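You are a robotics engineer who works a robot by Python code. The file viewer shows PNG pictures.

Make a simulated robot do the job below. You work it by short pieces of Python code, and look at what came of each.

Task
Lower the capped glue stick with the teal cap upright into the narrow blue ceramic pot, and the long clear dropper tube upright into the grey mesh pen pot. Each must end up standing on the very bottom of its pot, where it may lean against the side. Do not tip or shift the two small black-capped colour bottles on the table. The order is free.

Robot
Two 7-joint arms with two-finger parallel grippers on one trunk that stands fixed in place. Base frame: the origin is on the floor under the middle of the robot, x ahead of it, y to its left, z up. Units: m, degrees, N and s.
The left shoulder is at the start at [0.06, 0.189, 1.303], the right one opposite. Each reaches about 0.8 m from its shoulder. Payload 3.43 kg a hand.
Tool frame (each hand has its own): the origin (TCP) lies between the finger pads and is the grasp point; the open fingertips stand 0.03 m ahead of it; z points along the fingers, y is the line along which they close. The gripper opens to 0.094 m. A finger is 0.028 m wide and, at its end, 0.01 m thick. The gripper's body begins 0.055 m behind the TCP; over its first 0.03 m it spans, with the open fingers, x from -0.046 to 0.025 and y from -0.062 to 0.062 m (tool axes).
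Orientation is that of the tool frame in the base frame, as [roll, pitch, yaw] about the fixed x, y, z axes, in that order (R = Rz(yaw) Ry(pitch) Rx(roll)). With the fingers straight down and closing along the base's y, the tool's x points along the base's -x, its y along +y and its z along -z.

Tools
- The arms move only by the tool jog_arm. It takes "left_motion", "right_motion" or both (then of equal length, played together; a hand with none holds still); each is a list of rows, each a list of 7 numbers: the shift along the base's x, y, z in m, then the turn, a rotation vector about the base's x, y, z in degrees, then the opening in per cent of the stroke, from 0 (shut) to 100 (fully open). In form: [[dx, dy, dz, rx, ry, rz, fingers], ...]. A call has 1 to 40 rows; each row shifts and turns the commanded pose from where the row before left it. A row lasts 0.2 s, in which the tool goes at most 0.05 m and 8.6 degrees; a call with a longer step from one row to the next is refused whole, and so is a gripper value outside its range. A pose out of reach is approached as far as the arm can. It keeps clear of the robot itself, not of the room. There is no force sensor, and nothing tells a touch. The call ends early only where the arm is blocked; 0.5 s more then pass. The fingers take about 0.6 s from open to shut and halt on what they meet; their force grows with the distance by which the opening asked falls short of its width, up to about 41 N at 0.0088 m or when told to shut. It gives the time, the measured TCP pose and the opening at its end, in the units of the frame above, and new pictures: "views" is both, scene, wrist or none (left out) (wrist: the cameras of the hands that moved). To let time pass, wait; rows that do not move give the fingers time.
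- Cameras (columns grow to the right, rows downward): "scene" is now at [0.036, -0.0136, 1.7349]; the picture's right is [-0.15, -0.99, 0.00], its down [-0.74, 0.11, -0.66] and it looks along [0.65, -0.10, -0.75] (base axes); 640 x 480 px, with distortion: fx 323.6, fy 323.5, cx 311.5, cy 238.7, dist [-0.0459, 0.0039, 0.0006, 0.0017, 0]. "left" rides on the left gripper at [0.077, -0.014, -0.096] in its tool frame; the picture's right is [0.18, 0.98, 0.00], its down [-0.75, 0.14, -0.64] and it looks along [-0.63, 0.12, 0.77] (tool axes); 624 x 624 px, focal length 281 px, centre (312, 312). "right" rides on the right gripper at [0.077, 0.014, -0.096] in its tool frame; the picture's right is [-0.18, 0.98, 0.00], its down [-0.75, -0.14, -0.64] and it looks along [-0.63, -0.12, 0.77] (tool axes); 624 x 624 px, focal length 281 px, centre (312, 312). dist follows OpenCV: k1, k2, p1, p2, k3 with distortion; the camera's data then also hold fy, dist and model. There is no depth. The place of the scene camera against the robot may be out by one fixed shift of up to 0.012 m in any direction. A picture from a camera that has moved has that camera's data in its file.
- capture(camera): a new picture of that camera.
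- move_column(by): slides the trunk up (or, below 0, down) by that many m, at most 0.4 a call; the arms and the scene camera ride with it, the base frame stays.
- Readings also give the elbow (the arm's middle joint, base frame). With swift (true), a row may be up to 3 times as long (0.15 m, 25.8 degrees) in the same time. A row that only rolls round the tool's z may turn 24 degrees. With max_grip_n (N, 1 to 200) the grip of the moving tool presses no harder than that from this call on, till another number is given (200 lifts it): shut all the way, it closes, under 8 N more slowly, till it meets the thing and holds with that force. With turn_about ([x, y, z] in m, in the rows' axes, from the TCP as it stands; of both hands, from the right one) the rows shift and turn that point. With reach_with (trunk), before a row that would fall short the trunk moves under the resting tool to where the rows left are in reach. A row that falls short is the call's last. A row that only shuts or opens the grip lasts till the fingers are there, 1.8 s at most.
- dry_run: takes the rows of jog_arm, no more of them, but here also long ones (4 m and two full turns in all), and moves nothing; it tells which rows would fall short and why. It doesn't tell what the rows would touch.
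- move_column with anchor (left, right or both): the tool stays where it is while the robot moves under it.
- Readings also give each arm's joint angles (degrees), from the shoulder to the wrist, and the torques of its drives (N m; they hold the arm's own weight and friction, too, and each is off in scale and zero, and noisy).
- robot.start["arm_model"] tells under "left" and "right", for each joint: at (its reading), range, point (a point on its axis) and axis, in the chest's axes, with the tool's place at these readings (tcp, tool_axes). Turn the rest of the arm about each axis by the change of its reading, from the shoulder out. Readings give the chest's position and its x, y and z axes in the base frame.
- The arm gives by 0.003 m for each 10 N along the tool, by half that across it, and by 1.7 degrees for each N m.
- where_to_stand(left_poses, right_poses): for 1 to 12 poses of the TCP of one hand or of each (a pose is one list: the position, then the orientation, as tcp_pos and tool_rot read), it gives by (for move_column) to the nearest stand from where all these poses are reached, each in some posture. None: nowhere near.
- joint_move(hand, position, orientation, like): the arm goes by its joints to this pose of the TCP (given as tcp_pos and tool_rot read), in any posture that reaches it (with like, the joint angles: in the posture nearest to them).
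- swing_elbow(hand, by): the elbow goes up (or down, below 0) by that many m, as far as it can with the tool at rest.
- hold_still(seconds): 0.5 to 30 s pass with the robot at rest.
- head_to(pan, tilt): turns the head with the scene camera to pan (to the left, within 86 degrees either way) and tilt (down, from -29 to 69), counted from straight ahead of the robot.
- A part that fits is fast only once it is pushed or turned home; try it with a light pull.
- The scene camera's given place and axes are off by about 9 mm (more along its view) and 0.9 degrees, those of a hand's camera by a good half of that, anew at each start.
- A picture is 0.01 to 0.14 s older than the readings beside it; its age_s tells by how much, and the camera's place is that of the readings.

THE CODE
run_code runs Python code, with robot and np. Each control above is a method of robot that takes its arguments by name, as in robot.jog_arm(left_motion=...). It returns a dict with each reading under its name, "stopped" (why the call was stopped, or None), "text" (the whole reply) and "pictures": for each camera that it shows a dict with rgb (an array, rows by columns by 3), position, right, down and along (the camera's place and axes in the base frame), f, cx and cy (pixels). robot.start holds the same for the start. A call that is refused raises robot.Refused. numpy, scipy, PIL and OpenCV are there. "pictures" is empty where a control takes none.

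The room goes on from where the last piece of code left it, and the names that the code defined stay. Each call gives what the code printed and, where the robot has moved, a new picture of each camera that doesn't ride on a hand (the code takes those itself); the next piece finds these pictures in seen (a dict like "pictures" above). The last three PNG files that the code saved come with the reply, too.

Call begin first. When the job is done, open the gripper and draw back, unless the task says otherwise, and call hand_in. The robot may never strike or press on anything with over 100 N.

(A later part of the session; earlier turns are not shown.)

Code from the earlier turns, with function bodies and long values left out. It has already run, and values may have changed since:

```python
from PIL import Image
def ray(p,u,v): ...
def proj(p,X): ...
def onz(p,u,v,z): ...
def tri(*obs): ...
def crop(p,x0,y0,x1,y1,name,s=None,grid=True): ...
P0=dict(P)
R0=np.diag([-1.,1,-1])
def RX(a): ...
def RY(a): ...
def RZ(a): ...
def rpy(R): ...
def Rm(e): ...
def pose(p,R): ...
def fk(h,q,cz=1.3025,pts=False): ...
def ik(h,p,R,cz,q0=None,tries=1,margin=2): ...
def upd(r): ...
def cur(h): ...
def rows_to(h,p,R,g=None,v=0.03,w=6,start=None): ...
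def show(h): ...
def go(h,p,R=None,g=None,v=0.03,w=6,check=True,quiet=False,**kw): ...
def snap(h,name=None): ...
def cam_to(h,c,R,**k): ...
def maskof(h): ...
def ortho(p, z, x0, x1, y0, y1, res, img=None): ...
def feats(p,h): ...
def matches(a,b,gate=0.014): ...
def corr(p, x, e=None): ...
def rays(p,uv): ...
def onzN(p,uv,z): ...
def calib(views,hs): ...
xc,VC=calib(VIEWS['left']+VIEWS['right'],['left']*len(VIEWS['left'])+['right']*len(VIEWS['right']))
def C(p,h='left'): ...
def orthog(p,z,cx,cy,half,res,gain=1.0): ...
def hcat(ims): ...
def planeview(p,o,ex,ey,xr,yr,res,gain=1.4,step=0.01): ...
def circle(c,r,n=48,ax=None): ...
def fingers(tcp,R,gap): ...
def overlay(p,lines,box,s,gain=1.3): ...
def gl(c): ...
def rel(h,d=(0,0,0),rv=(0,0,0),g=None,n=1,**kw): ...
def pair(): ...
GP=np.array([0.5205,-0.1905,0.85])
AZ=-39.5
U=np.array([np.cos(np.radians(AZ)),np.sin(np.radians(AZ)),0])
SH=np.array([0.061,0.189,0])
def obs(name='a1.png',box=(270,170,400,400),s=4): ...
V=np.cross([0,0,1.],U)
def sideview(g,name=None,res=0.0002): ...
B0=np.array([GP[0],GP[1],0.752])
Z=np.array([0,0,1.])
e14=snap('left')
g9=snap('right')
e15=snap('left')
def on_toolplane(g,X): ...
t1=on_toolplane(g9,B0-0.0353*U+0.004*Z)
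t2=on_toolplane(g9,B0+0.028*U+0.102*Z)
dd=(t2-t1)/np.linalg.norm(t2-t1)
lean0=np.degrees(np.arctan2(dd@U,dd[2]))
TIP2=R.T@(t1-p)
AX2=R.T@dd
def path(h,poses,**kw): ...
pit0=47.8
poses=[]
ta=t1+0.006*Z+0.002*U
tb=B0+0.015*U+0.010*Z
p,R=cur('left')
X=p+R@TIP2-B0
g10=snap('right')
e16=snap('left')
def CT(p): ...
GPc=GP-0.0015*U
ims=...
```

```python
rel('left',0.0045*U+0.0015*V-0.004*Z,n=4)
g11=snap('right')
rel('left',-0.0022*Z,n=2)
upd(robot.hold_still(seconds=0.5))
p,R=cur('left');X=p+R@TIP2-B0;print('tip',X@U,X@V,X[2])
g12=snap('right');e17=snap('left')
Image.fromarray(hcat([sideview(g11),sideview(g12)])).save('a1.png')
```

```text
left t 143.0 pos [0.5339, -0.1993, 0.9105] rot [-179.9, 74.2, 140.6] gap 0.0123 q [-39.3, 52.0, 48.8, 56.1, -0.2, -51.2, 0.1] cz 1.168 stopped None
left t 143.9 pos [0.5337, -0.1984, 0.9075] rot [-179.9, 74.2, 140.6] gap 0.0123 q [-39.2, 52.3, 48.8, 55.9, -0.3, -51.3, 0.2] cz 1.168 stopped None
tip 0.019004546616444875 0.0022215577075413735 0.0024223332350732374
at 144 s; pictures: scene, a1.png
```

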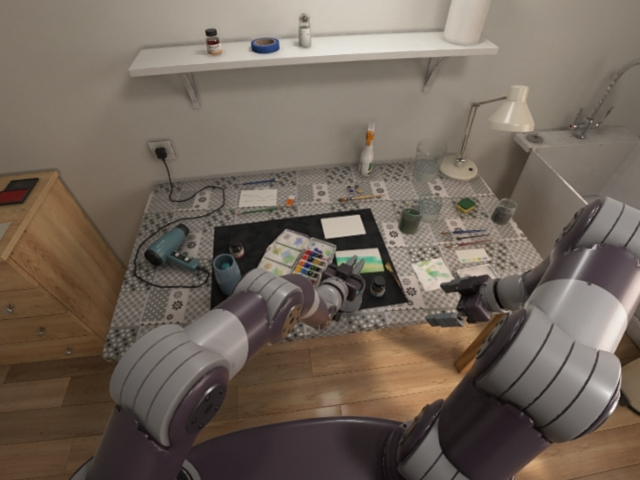

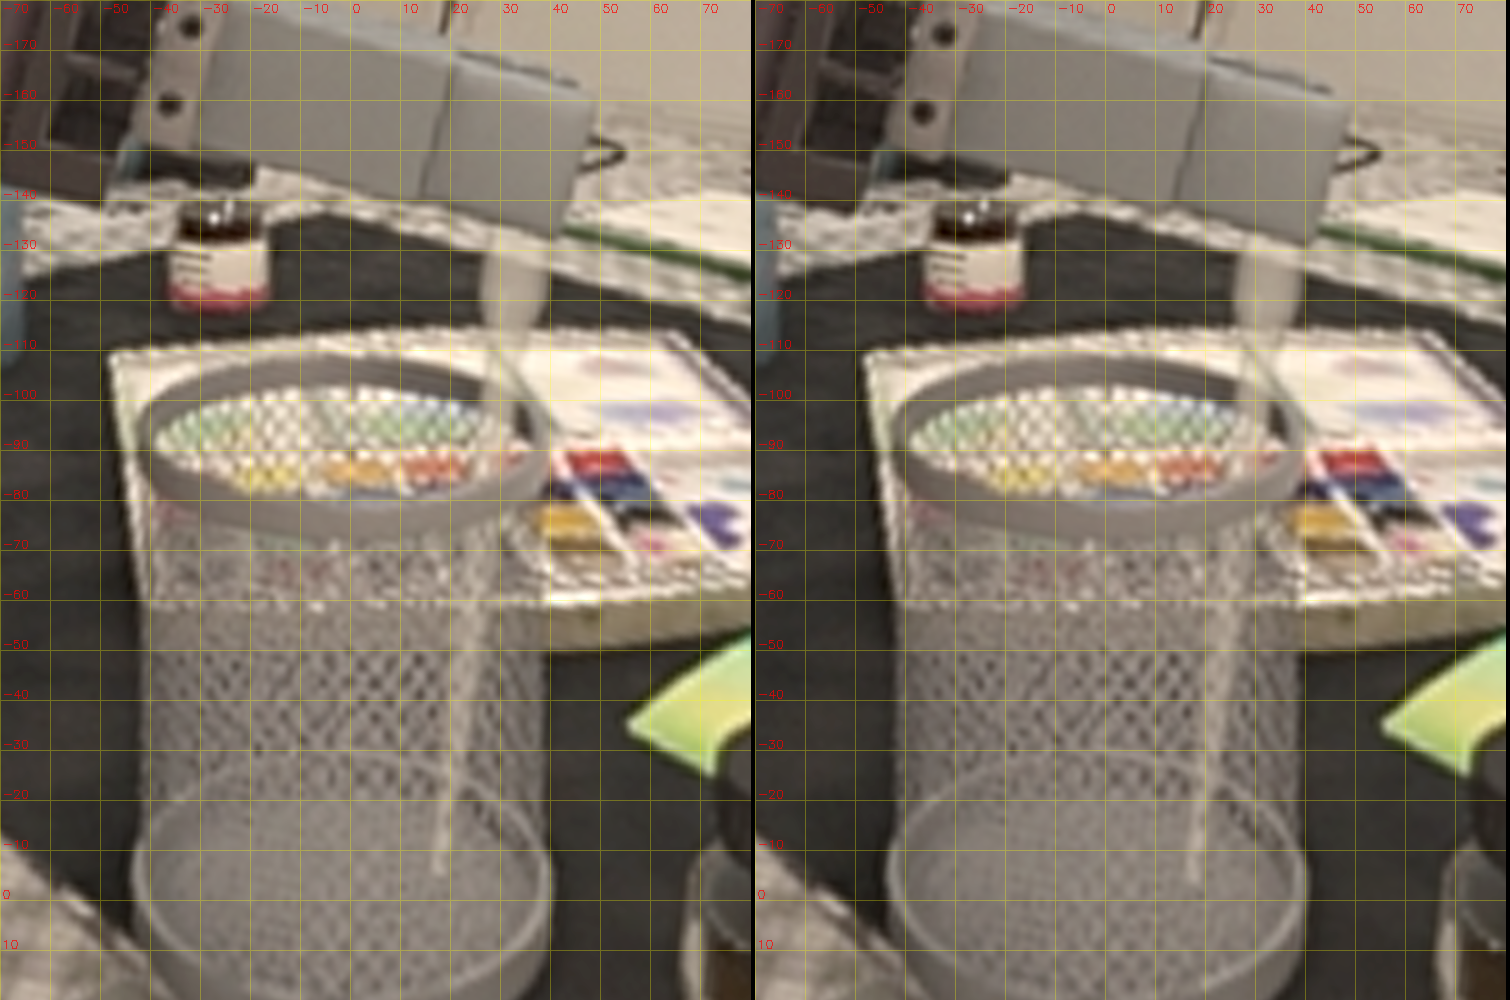

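```python
rel('left',g=17,n=2)
g13=snap('right')
upd(robot.hold_still(seconds=3))
g14=snap('right');e18=snap('left')
Image.fromarray(hcat([sideview(g13),sideview(g14)])).save('a1.png')
Image.fromarray(hcat([crop(e,220,0,470,345,None,3) for e in (e17,e18)])).save('a2.png')
```

```text
left t 144.9 pos [0.5317, -0.2, 0.907] rot [180.0, 74.1, 140.6] gap 0.0163 q [-39.3, 52.1, 48.9, 56.1, -0.2, -51.4, 0.1] cz 1.168 stopped None
at 148 s; pictures: scene, a1.png, a2.png
```

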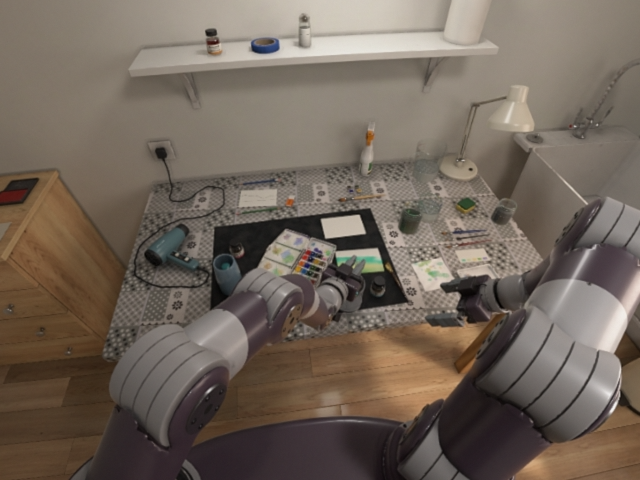

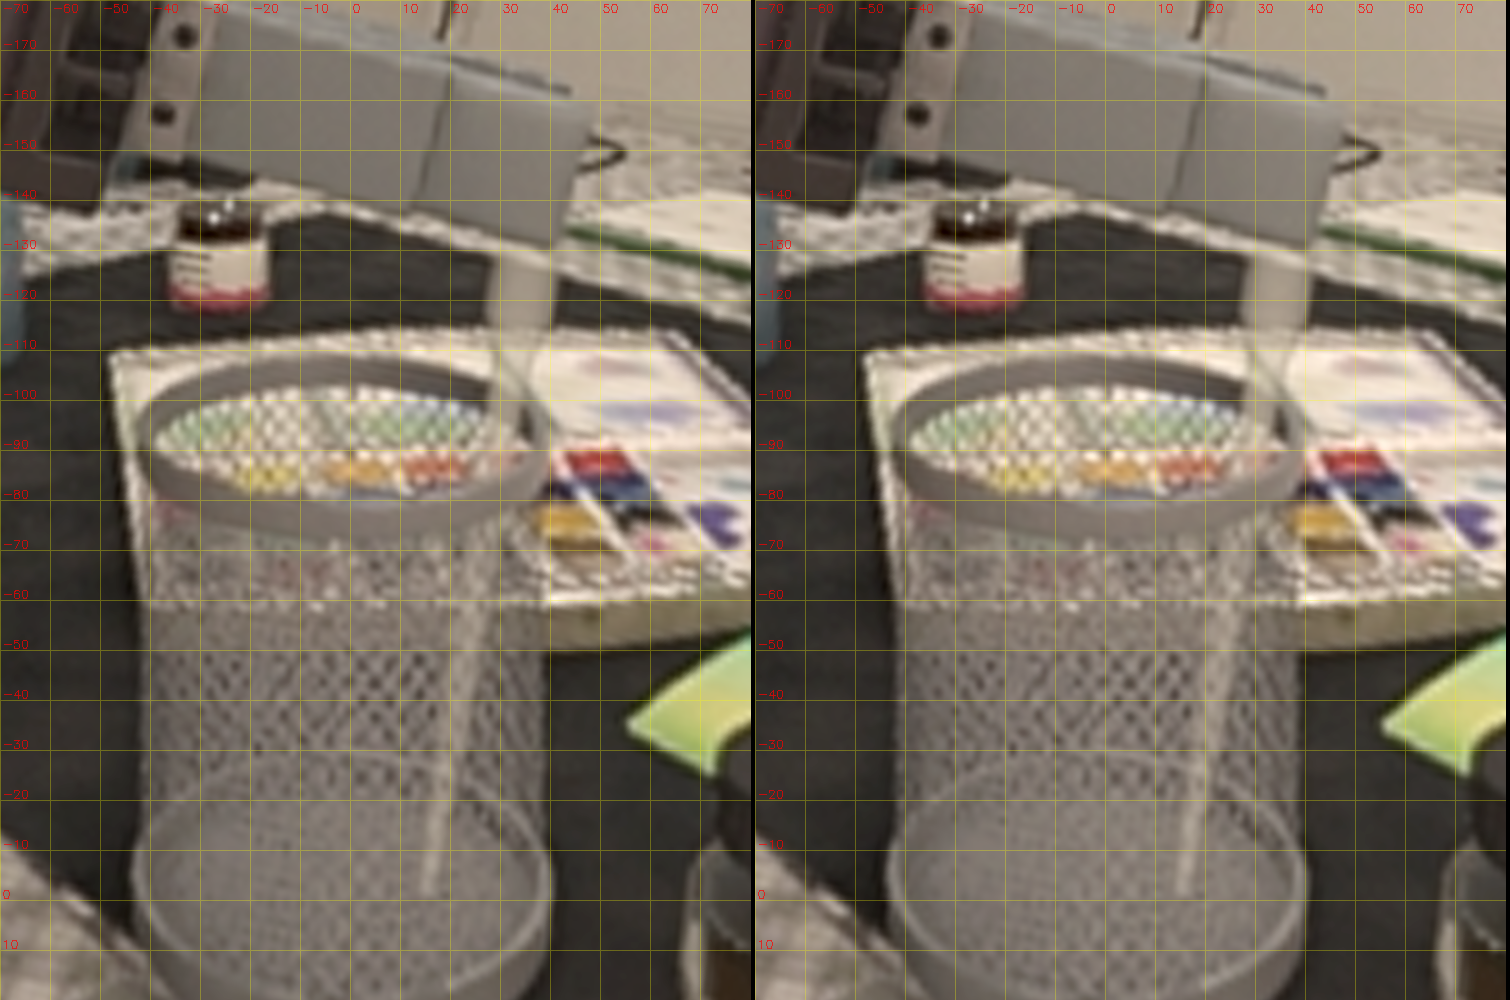

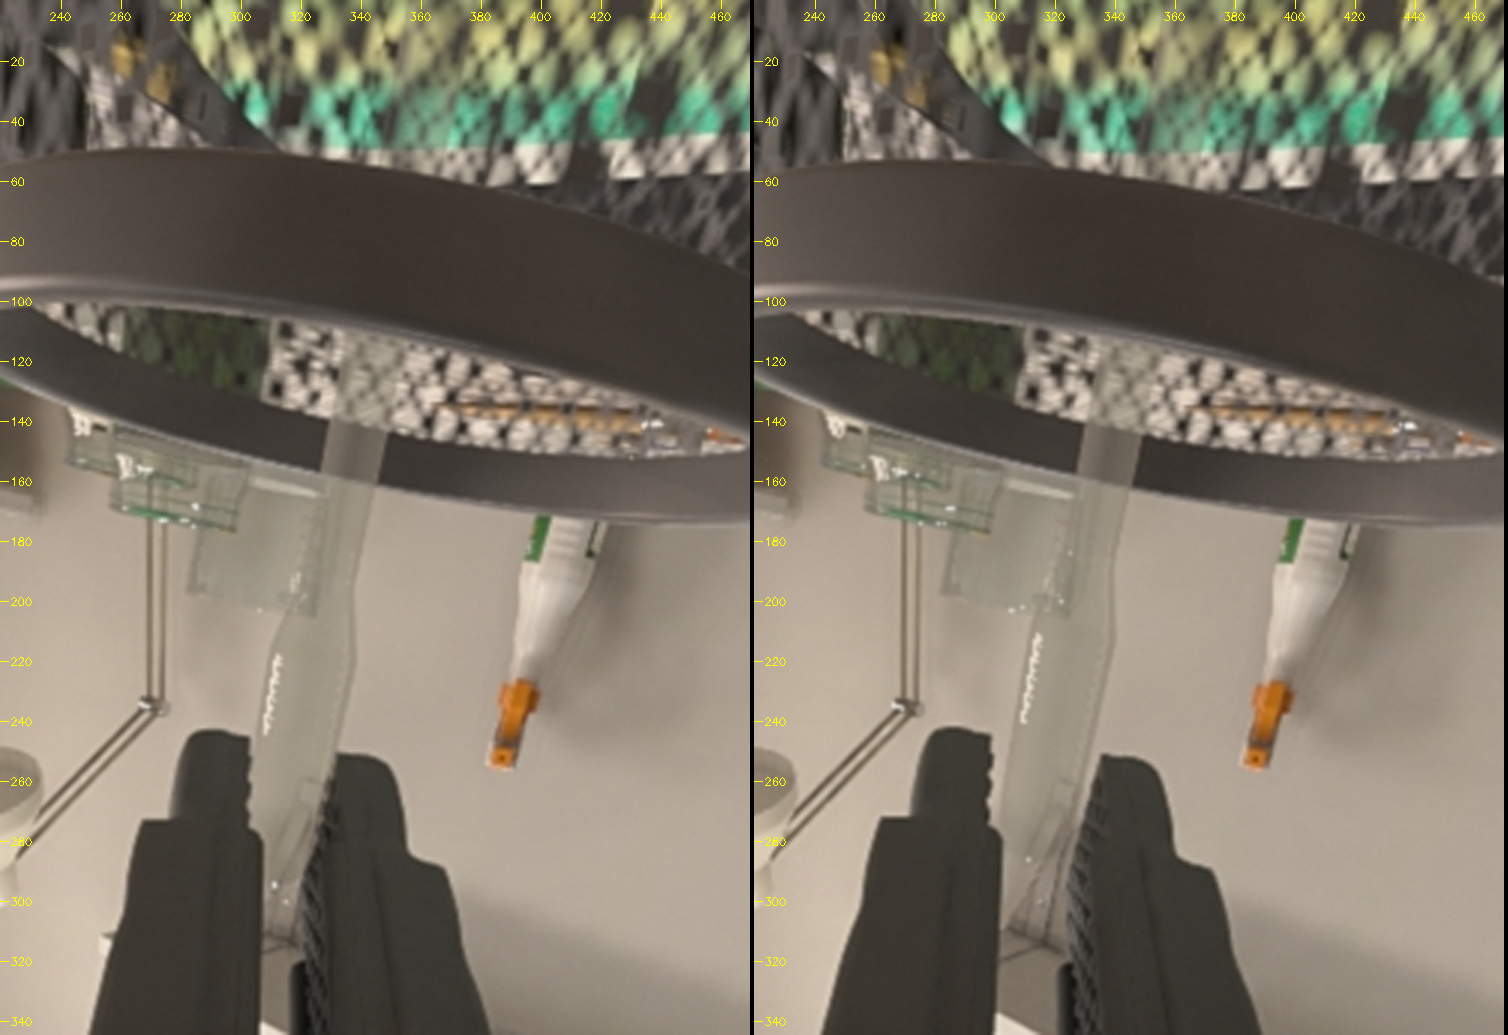

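```python
rel('left',g=60,n=3,max_grip_n=200)
rel('left',-0.03*U+0.04*Z,n=6)
rel('left',-0.04*U+0.08*Z,n=6,g=100)
g15=snap('right')
upd(robot.hold_still(seconds=20))
g16=snap('right')
Image.fromarray(hcat([sideview(g15),sideview(g16)])).save('a1.png')
```

```text
left t 149.1 pos [0.5319, -0.2004, 0.9072] rot [180.0, 74.1, 140.6] gap 0.0562 q [-39.3, 52.1, 48.9, 56.1, -0.2, -51.2, 0.1] cz 1.168 stopped None
left t 150.8 pos [0.5086, -0.1796, 0.949] rot [180.0, 74.1, 140.6] gap 0.0562 q [-39.4, 38.8, 54.2, 66.9, -0.1, -54.1, 0.1] cz 1.168 stopped None
left t 152.3 pos [0.4786, -0.1556, 1.0294] rot [-180.0, 74.0, 140.5] gap 0.094 q [-39.2, 18.1, 56.9, 83.5, -0.3, -52.6, 0.1] cz 1.168 stopped None
at 172 s; pictures: scene, a1.png
```

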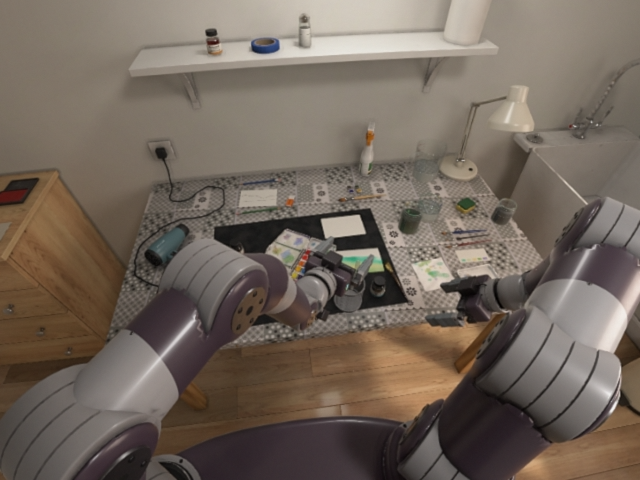

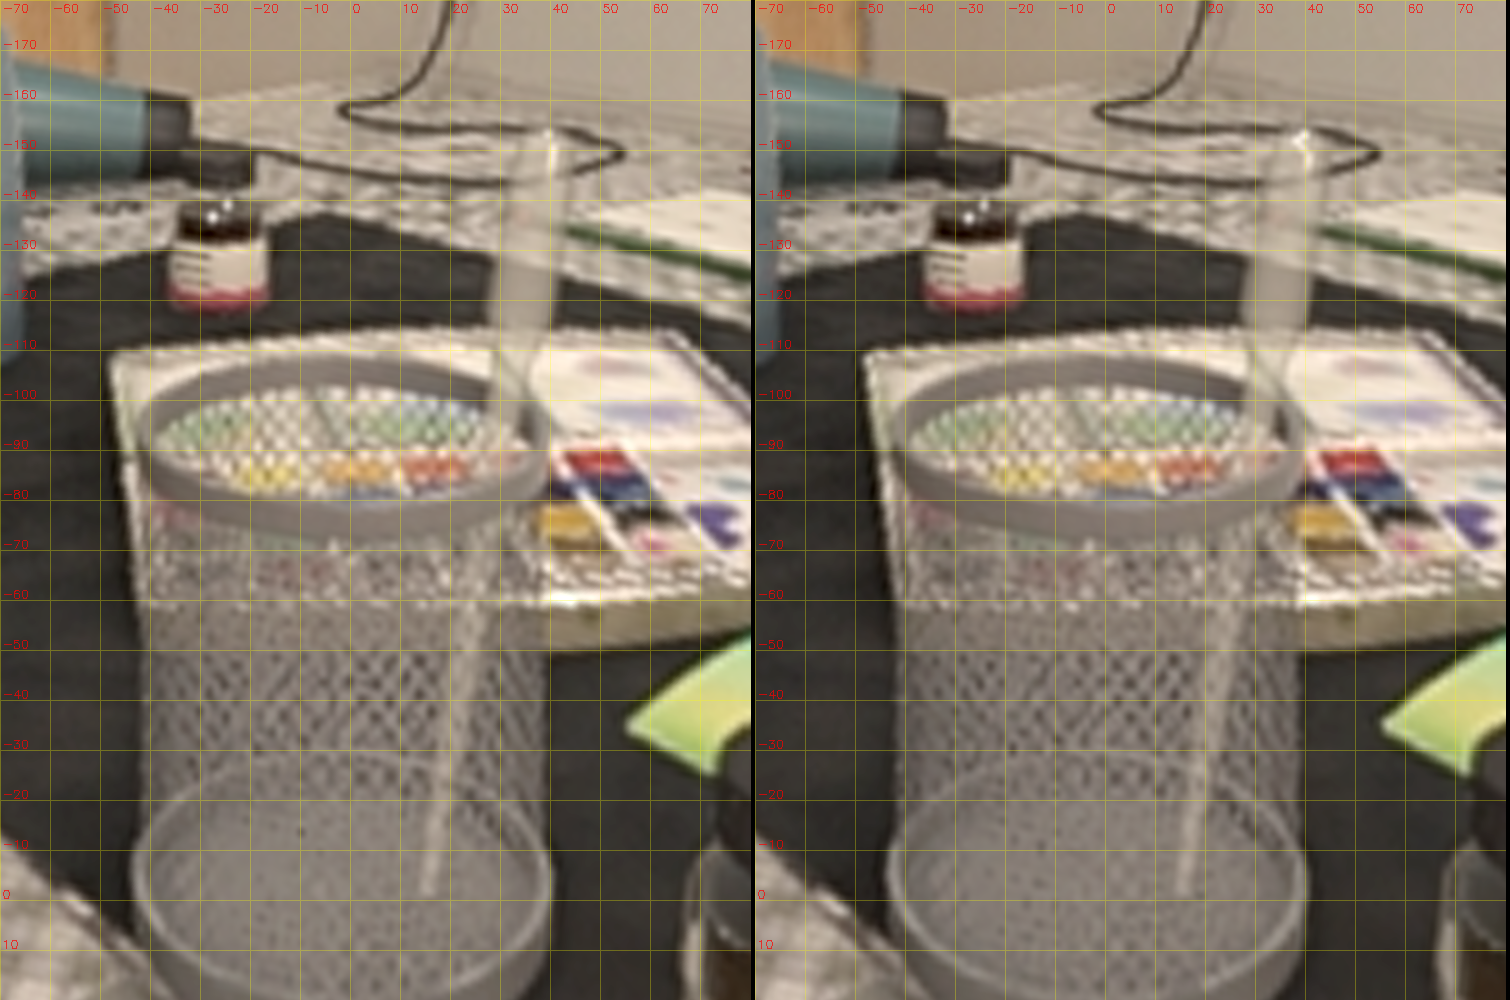

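```python
go('left',SH+0.45*U+[0,0,1.08],RZ(AZ)@RY(-10)@R0,v=0.02,w=6)
go('right',[0.38,-0.39,1.09],RY(-5)@R0)
upd(robot.move_column(by=0.12))
go('left',[0.40,0.10,1.17],RY(-3)@R0)
go('left',[0.3615,0.2033,1.1531],R0)
go('right',[0.3769,-0.1689,1.1277],R0)
fl_=snap('left');fr_=snap('right');fs=snap('scene')
Image.fromarray(np.vstack([hcat([crop(P0['left'],120,170,340,380,None,3,False),crop(P0['right'],220,170,400,380,None,3,False)]),hcat([crop(fl_,120,170,340,380,None,3,False),crop(fr_,220,170,400,380,None,3,False)])])).save('a1.png')
A=np.hstack([ortho(C(P0['left']),0.815,0.70,0.80,0.09,0.19,0.00025)[:400,:400],ortho(C(P0['right'],'right'),0.815,0.48,0.58,-0.34,-0.24,0.00025)[:400,:400]])
Bq=np.hstack([ortho(C(fl_),0.815,0.70,0.80,0.09,0.19,0.00025)[:400,:400],ortho(C(fr_,'right'),0.815,0.48,0.58,-0.34,-0.24,0.00025)[:400,:400]])
Image.fromarray((255*(np.vstack([A,Bq])/255.)**0.6).astype(np.uint8)).save('a2.png')
crop(fs,200,230,420,370,'a3.png',5,False)
```

```text
left t 175.0 pos [0.4099, -0.0961, 1.0798] rot [179.7, 10.2, 140.4] gap 0.094 q [-39.3, 14.8, 27.9, 83.8, -0.3, 43.2, -0.1] cz 1.168 stopped None
right t 177.4 pos [0.3791, -0.3931, 1.0896] rot [-179.4, 5.0, -180.0] gap 0.094 q [33.7, 13.7, 11.6, 106.8, 3.3, 43.3, -36.0] cz 1.1674 stopped None
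left t 181.2 pos [0.4005, 0.1004, 1.1703] rot [-179.8, 2.8, -179.8] gap 0.094 q [-14.9, 1.8, 35.8, 99.4, -0.8, 40.0, 15.8] cz 1.2856 stopped None
left t 182.4 pos [0.3604, 0.2031, 1.1516] rot [-179.9, 0.5, -179.8] gap 0.094 q [2.9, -3.8, 39.0, 108.3, 0.0, 36.1, -2.7] cz 1.2856 stopped None
right t 184.7 pos [0.3765, -0.1688, 1.1278] rot [-179.9, 0.0, 179.7] gap 0.094 q [-3.9, 13.9, 19.6, 117.6, -0.2, 28.8, 4.3] cz 1.2856 stopped None
at 185 s; pictures: scene, a1.png, a2.png, a3.png
```

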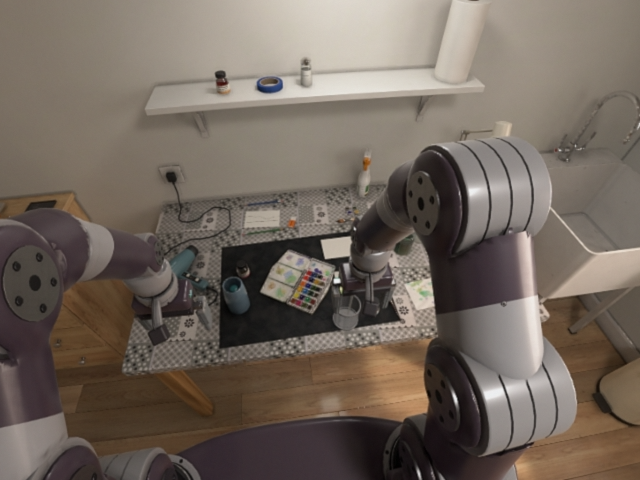

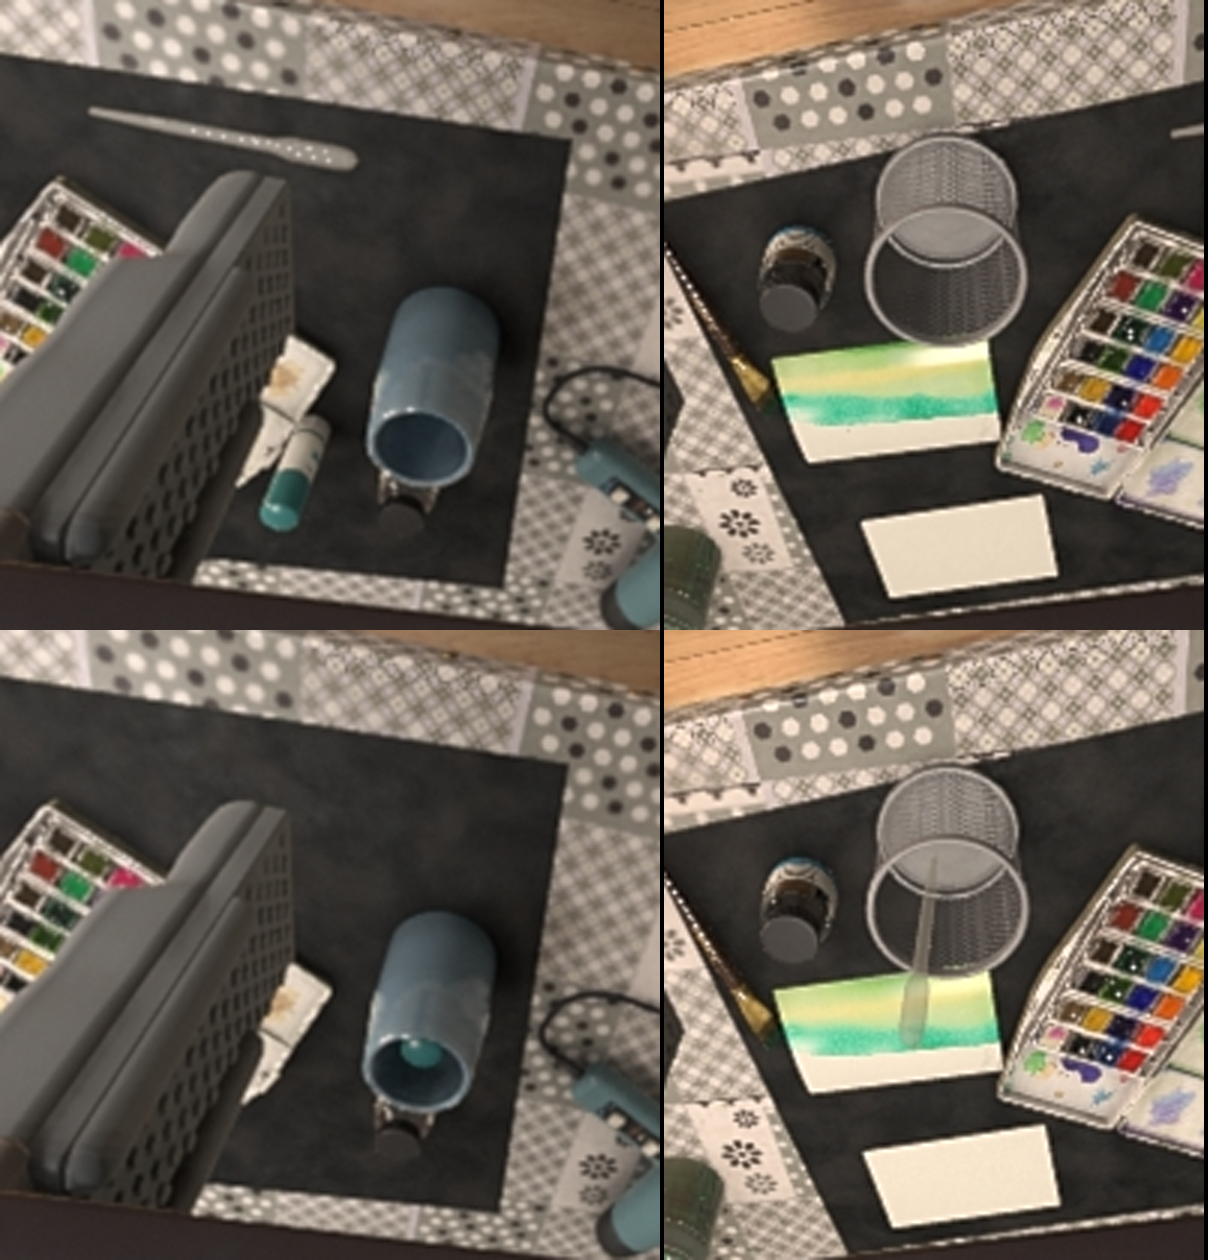

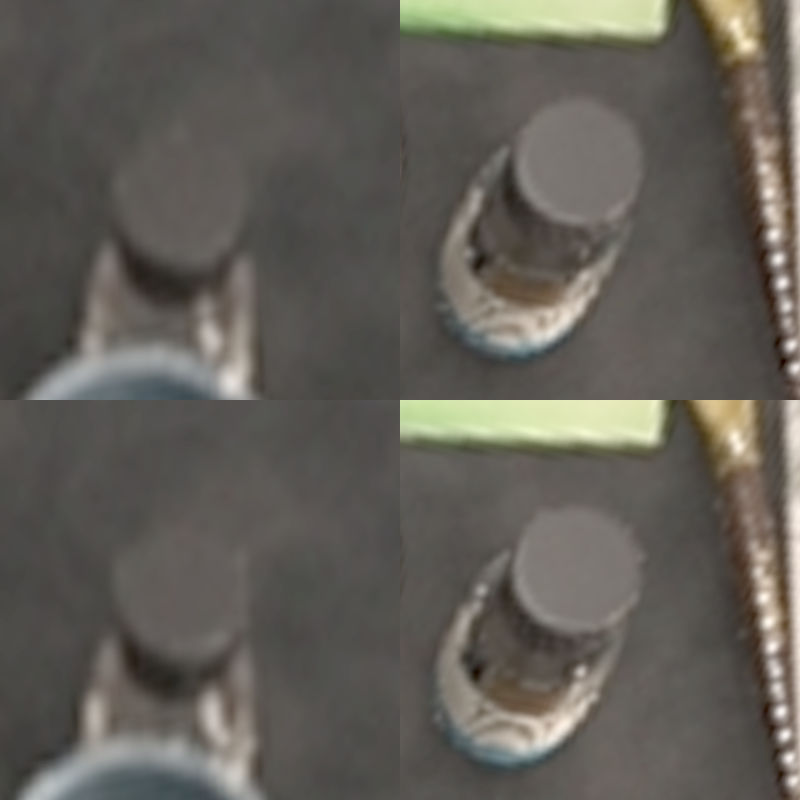

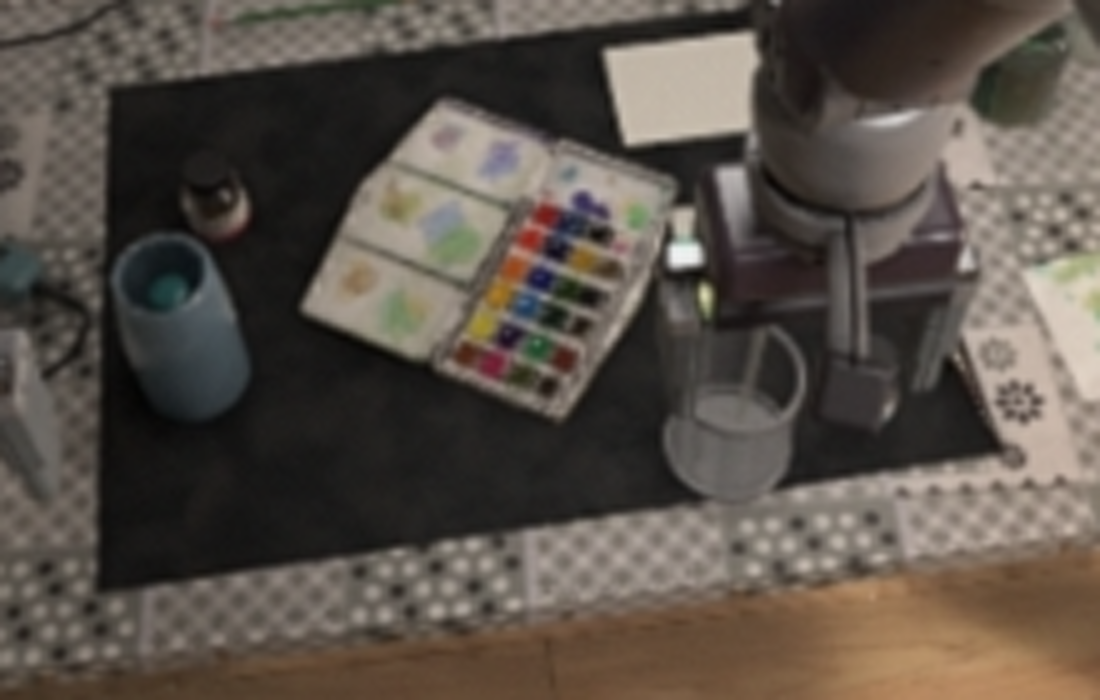

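Request:
hand_in()

```text
Handed in.
```

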